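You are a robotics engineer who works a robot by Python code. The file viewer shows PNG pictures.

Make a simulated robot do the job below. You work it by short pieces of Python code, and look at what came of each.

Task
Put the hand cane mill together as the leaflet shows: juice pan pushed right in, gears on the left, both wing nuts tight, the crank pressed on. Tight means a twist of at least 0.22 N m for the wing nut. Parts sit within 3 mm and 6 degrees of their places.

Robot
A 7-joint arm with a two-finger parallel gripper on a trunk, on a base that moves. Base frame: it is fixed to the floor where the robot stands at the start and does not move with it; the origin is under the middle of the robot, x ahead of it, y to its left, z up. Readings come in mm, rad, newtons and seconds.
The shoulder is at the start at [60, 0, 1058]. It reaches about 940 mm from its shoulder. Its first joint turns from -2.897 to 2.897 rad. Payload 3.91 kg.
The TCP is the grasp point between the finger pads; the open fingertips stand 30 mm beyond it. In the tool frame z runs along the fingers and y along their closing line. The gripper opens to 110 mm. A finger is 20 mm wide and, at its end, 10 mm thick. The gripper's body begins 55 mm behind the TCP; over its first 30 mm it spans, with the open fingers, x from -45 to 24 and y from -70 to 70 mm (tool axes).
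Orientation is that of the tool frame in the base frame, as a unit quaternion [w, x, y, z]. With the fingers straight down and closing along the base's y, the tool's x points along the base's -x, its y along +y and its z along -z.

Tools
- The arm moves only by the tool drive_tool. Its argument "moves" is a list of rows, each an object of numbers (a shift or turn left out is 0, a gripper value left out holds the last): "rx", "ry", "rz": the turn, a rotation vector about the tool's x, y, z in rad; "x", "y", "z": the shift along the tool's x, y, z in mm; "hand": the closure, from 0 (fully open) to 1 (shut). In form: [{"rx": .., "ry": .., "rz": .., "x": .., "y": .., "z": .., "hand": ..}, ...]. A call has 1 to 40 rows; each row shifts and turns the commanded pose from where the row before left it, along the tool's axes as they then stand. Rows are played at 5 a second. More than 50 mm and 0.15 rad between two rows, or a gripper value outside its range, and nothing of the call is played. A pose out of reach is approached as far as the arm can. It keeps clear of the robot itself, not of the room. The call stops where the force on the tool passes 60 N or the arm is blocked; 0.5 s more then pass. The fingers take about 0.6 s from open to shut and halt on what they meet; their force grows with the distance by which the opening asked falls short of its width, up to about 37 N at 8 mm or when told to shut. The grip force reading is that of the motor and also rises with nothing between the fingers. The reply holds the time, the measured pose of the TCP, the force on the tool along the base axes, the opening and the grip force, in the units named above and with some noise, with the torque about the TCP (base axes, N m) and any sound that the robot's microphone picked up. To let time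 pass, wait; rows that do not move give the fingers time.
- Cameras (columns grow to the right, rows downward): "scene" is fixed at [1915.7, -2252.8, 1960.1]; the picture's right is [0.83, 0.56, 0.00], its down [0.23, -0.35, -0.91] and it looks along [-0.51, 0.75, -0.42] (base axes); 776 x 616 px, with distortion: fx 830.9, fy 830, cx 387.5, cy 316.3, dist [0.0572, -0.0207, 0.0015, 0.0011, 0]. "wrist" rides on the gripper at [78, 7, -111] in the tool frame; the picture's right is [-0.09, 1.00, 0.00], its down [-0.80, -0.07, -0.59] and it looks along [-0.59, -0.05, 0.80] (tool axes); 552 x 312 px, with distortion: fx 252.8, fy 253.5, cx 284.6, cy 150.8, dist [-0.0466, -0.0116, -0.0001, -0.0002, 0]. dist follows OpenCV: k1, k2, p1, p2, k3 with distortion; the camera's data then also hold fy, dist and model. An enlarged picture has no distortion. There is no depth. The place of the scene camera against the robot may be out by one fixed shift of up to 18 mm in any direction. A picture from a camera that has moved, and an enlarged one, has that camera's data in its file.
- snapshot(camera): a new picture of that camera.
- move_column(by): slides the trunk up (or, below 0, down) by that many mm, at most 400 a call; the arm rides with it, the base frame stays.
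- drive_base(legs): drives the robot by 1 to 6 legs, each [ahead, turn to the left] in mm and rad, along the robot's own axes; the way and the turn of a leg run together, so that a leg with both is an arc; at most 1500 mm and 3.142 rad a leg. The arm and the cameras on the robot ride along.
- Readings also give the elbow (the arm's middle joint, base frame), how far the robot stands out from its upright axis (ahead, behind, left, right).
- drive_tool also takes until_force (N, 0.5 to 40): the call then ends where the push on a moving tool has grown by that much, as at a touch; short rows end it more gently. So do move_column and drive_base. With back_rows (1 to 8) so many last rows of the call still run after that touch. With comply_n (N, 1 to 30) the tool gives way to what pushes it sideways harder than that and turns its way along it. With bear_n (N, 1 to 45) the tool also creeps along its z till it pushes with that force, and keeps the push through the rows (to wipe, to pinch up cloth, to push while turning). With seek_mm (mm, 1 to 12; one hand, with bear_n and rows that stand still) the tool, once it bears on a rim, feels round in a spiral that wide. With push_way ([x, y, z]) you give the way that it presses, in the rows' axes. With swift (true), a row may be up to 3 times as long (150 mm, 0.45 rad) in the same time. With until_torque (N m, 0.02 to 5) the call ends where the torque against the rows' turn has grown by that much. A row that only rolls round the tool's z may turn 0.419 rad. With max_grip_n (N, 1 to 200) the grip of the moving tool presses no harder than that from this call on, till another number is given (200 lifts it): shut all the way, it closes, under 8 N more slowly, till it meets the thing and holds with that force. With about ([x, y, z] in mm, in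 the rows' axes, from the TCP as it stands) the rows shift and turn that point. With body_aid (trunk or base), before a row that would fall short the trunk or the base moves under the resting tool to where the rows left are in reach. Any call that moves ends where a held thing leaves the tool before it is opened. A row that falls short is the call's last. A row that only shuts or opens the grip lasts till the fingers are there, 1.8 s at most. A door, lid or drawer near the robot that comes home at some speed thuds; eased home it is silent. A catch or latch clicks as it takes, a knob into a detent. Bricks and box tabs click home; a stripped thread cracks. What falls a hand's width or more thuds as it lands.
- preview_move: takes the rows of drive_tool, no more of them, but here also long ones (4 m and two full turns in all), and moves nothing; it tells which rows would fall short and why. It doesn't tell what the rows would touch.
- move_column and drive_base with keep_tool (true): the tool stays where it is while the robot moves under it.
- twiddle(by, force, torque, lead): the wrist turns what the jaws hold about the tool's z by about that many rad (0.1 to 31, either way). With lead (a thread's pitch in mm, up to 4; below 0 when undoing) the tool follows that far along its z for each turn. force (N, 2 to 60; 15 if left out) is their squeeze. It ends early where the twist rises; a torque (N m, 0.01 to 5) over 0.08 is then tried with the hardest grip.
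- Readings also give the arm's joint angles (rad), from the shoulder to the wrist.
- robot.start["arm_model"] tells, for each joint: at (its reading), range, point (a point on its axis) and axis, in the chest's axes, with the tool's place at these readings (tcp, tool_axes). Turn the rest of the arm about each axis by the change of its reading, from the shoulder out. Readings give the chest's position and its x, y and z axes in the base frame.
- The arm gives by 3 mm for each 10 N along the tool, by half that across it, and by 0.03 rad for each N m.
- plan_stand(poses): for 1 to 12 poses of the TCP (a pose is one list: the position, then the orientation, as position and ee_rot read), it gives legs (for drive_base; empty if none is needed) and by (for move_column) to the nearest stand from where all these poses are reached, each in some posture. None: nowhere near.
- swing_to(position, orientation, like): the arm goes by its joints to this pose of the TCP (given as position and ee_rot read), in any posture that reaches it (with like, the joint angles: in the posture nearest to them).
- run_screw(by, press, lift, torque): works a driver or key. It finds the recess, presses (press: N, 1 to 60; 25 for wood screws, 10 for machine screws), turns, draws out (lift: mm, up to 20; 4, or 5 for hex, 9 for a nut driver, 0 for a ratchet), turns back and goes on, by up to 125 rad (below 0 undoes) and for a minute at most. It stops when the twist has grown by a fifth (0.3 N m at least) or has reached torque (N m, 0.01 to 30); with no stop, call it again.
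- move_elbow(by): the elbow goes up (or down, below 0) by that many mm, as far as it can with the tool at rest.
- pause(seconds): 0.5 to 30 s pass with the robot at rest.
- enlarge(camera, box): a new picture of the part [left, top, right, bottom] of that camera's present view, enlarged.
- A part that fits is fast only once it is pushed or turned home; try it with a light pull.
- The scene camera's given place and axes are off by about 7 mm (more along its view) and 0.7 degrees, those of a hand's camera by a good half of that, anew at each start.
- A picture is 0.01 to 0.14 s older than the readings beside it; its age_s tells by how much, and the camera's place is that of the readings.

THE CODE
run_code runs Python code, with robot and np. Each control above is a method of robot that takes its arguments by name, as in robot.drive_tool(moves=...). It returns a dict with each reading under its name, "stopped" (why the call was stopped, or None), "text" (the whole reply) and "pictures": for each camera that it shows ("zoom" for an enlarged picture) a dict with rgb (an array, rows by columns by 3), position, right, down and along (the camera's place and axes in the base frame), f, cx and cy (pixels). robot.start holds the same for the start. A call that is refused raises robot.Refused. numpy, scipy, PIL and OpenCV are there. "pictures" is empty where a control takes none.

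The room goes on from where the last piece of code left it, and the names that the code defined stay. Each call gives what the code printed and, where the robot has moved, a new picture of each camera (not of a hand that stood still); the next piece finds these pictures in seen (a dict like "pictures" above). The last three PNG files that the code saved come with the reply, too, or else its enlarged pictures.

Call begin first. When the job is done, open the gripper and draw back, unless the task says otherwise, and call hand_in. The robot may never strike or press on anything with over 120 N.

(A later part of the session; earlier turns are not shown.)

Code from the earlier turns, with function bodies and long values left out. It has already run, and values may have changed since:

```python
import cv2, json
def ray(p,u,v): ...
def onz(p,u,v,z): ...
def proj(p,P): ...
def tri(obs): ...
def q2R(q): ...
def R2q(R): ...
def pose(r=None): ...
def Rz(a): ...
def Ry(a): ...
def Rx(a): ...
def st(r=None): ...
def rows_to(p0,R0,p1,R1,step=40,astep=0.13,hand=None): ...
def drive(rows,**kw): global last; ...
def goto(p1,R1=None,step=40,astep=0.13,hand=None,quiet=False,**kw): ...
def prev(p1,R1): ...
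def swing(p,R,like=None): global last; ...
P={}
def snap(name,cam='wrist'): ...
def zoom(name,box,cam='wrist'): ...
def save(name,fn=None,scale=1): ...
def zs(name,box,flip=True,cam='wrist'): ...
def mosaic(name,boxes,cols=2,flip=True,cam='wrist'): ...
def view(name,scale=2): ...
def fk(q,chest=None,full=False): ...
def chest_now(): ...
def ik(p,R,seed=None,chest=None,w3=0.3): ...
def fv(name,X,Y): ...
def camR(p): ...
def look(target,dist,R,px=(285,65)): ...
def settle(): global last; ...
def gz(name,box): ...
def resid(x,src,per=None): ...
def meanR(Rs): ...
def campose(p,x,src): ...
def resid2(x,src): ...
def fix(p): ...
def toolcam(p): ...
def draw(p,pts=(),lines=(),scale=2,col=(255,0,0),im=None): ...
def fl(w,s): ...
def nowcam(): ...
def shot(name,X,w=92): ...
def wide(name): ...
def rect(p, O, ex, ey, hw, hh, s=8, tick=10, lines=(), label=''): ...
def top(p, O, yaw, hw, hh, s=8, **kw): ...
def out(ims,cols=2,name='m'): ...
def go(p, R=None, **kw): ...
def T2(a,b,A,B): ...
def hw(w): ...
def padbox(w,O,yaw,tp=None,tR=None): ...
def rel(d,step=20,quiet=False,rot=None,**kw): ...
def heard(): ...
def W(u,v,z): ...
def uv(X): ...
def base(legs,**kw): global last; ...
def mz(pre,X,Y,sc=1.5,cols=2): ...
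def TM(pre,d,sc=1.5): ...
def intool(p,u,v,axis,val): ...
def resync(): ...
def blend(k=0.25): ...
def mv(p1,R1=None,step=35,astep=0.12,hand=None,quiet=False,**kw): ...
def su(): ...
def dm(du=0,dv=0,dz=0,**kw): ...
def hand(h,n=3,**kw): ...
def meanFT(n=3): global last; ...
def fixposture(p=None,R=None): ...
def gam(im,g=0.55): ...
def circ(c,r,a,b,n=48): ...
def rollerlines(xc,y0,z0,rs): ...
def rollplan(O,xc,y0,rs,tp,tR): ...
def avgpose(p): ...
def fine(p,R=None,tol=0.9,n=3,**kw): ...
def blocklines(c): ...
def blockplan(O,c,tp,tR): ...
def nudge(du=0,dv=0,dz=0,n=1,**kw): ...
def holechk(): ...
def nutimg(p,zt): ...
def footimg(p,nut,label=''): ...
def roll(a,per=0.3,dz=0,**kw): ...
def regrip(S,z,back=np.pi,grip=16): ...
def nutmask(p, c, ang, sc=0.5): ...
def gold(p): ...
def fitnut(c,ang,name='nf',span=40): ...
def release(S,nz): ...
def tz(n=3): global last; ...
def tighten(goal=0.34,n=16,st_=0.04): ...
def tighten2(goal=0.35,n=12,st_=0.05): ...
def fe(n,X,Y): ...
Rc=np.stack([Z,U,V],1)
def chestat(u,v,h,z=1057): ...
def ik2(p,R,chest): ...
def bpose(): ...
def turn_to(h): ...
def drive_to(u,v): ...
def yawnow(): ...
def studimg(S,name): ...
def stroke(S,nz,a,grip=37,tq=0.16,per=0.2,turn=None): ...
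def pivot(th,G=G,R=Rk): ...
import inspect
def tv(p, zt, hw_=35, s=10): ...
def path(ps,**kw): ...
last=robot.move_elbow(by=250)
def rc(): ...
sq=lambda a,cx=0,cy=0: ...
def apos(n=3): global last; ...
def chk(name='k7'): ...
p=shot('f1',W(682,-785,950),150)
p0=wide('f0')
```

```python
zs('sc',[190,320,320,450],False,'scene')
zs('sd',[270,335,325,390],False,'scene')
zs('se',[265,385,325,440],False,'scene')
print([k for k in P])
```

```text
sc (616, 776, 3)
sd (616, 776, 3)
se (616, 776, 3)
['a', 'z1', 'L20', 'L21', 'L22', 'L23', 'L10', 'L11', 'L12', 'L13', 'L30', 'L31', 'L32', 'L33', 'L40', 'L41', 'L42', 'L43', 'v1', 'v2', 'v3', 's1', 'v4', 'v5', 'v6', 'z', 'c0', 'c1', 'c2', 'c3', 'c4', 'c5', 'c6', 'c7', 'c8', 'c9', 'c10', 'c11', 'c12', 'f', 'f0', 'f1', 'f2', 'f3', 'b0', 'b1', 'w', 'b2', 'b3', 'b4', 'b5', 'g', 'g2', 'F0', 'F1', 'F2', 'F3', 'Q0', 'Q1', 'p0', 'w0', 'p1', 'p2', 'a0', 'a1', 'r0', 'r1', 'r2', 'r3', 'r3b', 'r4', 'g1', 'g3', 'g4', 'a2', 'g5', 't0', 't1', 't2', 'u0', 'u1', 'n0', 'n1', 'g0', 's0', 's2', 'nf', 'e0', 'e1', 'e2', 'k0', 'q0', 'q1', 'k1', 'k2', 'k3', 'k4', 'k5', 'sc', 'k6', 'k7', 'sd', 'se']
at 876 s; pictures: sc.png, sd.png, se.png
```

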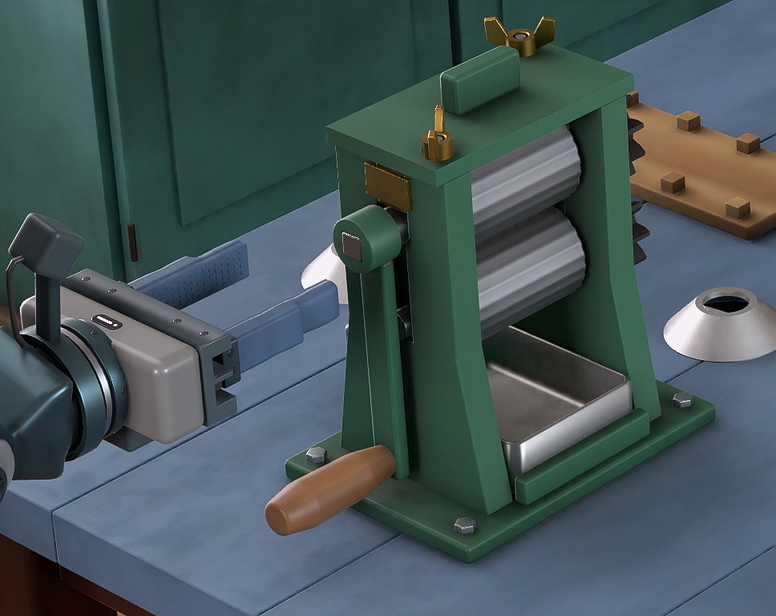

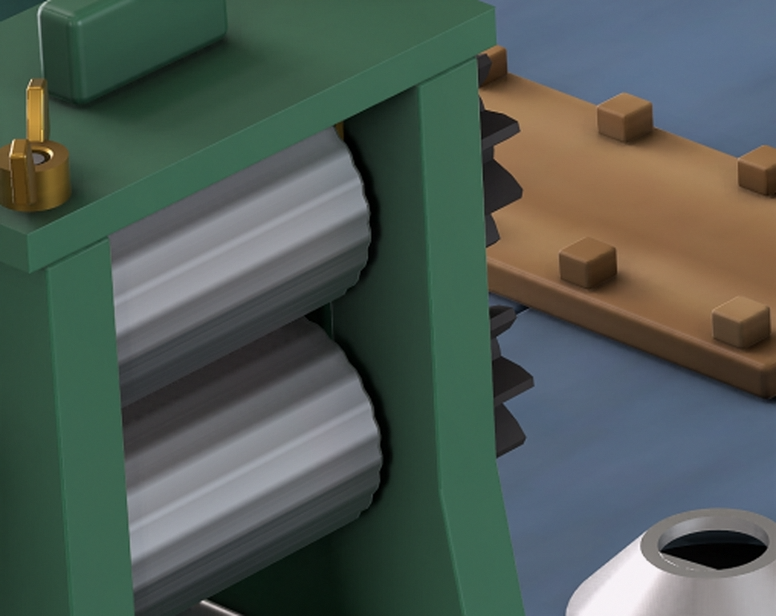

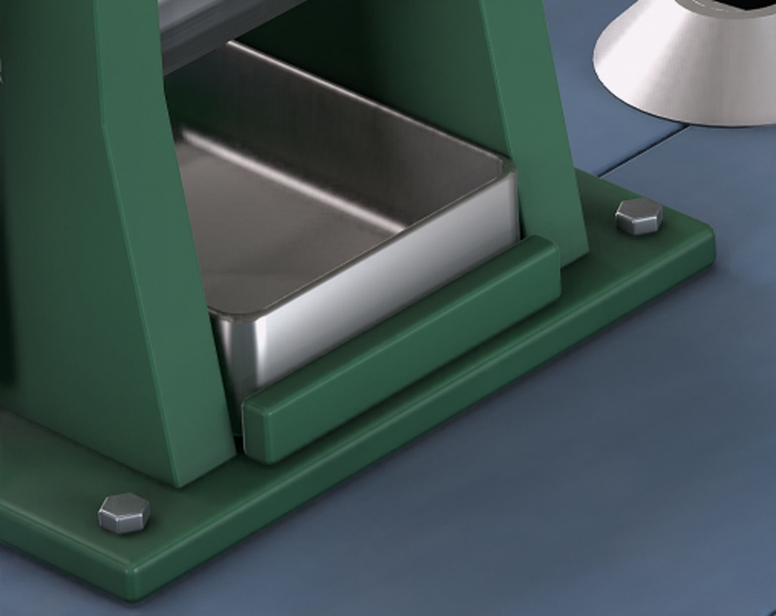

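```python
mv(W(700,-915,1010),Rc,step=20,until_force=10)
mv(W(740,-935,1060),Rc,step=25,hand=0)
hand(0,2)
last=robot.pause(seconds=3);su();print(last['joint angles'])
p0=wide('f0')
p=shot('f1',W(682,-770,960),230)
out([p['rgb'],cv2.resize(p0['rgb'],None,fx=1.5,fy=1.5)],2,'m')
zs('sc',[200,270,480,490],False,'scene')
im0=robot.start['pictures']['scene']['rgb'];im1=snap('sfin','scene')['rgb'] if 'cam' in inspect.signature(snap).parameters or len(inspect.signature(snap).parameters)>1 else robot.snapshot(camera='scene')['pictures']['scene']['rgb']
out([cv2.resize(im0[180:530,130:680],None,fx=1.7,fy=1.7),cv2.resize(im1[180:530,130:680],None,fx=1.7,fy=1.7)],2,'cmp')
```

```text
t 879.0 uv [ 699.  -916.2 1008.1] F [ 0.5 -0.1 -0.1] T [-0.04 -0.   -0.03] rot [ 69.04  69.24 -69.59] w 60.1 0.1 
t 880.1 uv [ 738.6 -936.3 1060.9] F [ 0.3 -0.2 -0.1] T [-0.01 -0.02  0.04] rot [ 69.07  69.27 -69.48] w 109.8 0.1 
t 880.6 uv [ 738.5 -936.6 1061. ] F [0.2 0.8 0.1] T [ 0.02  0.02 -0.03] rot [ 68.92  69.41 -69.48] w 109.8 0.0 
t 883.6 uv [ 738.4 -936.5 1060.9] F [ 0.7  0.2 -0.3] T [-0.    0.02  0.03] rot [ 68.87  69.35 -69.42] w 109.8 0.1 
[1.354, 0.492, 0.517, 2.41, 2.201, 1.203, 0.096]
sc (616, 776, 3)
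at 884 s; pictures: scene, wrist, m.png, sc.png, cmp.png
```

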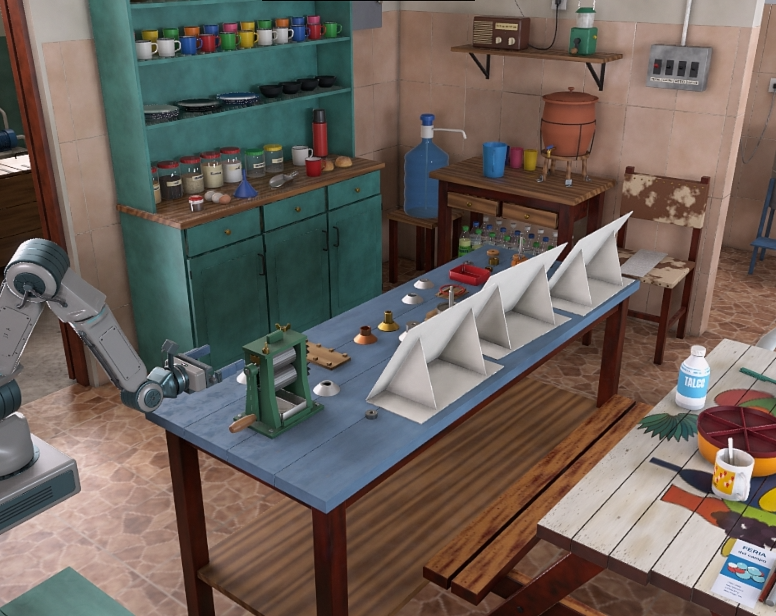

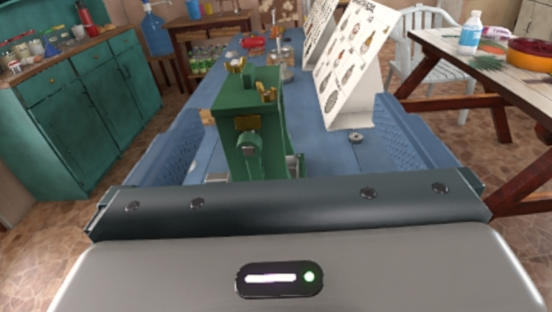

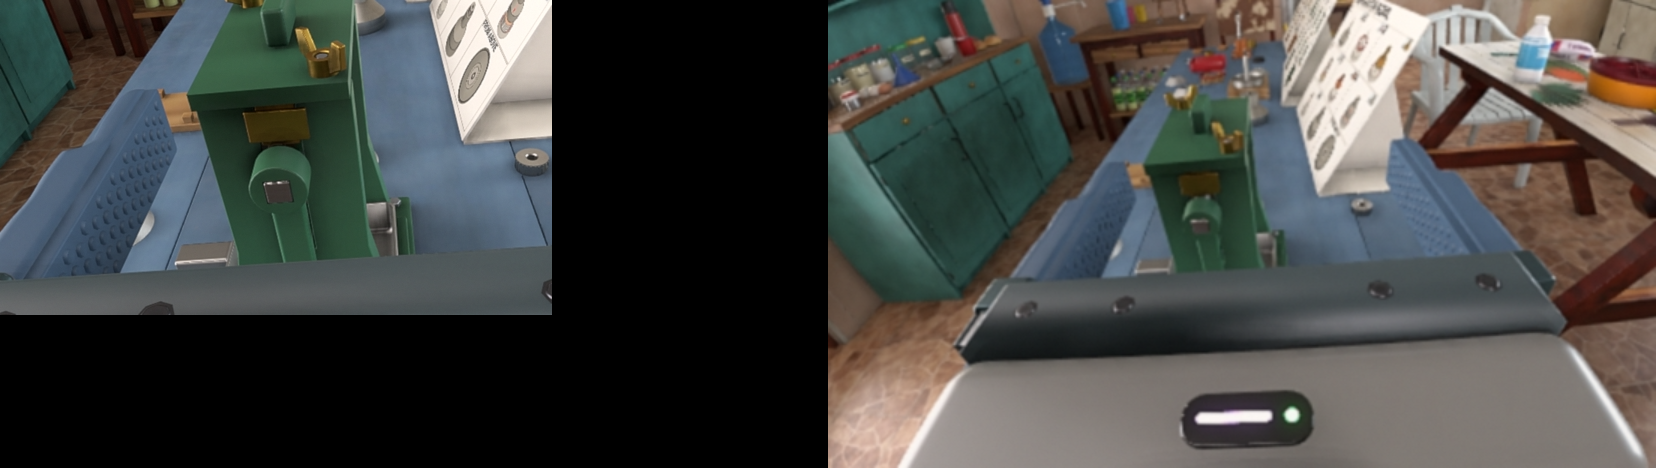

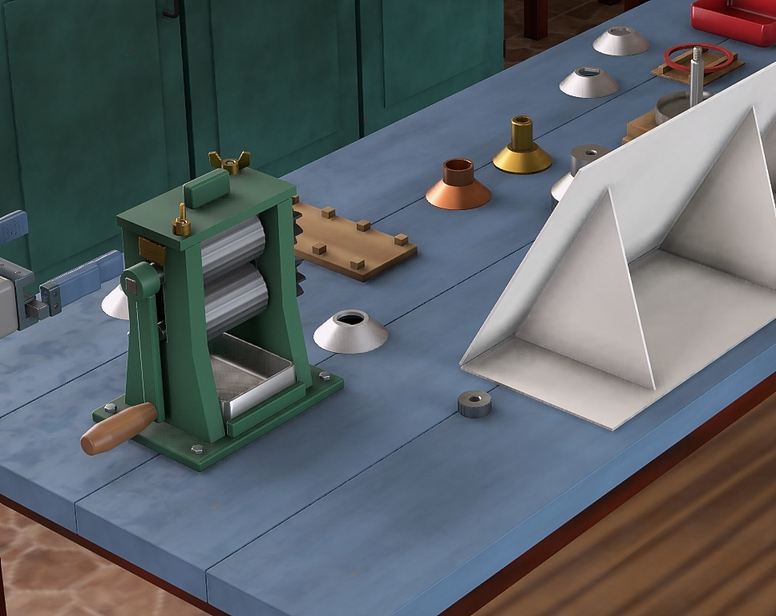

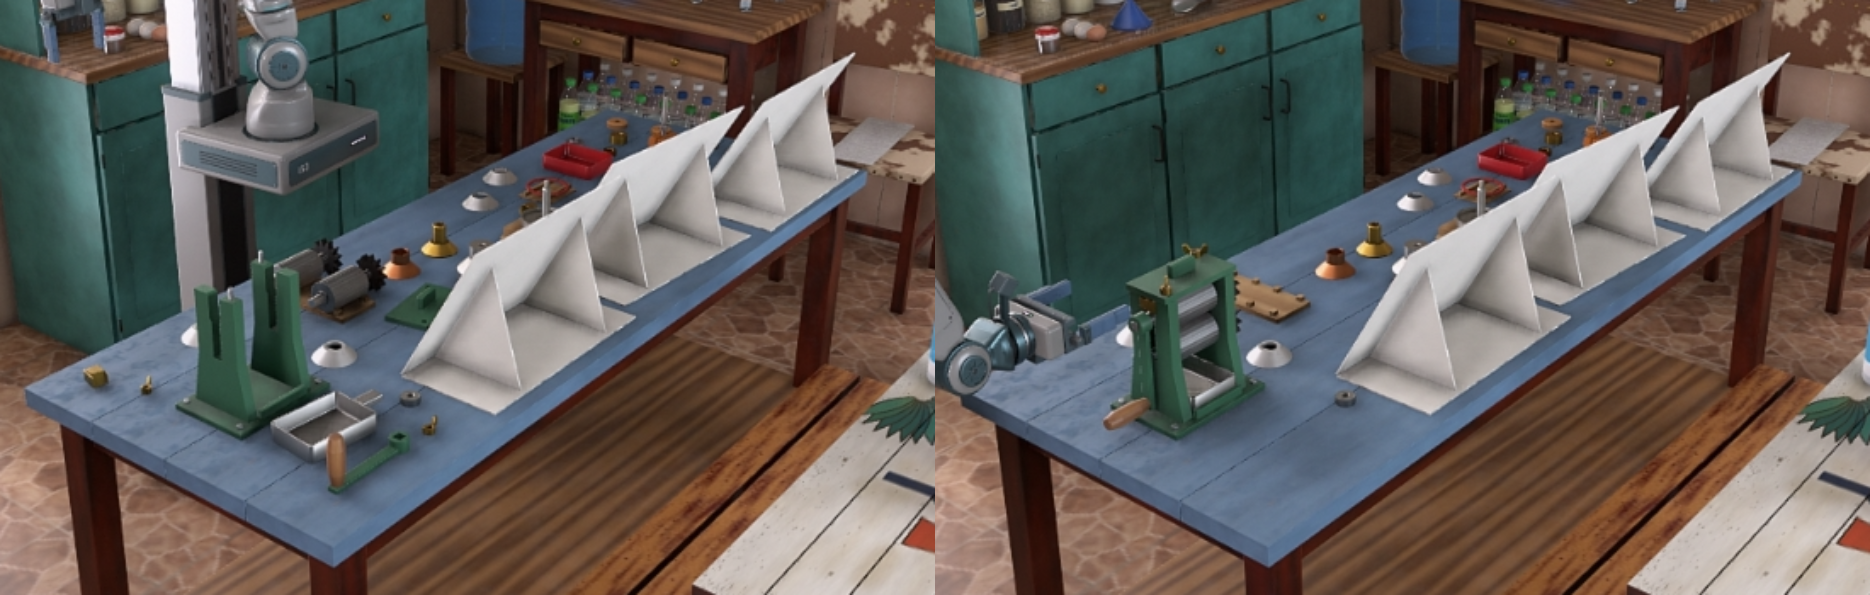

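Request:
hand_in()

```text
Handed in.
```

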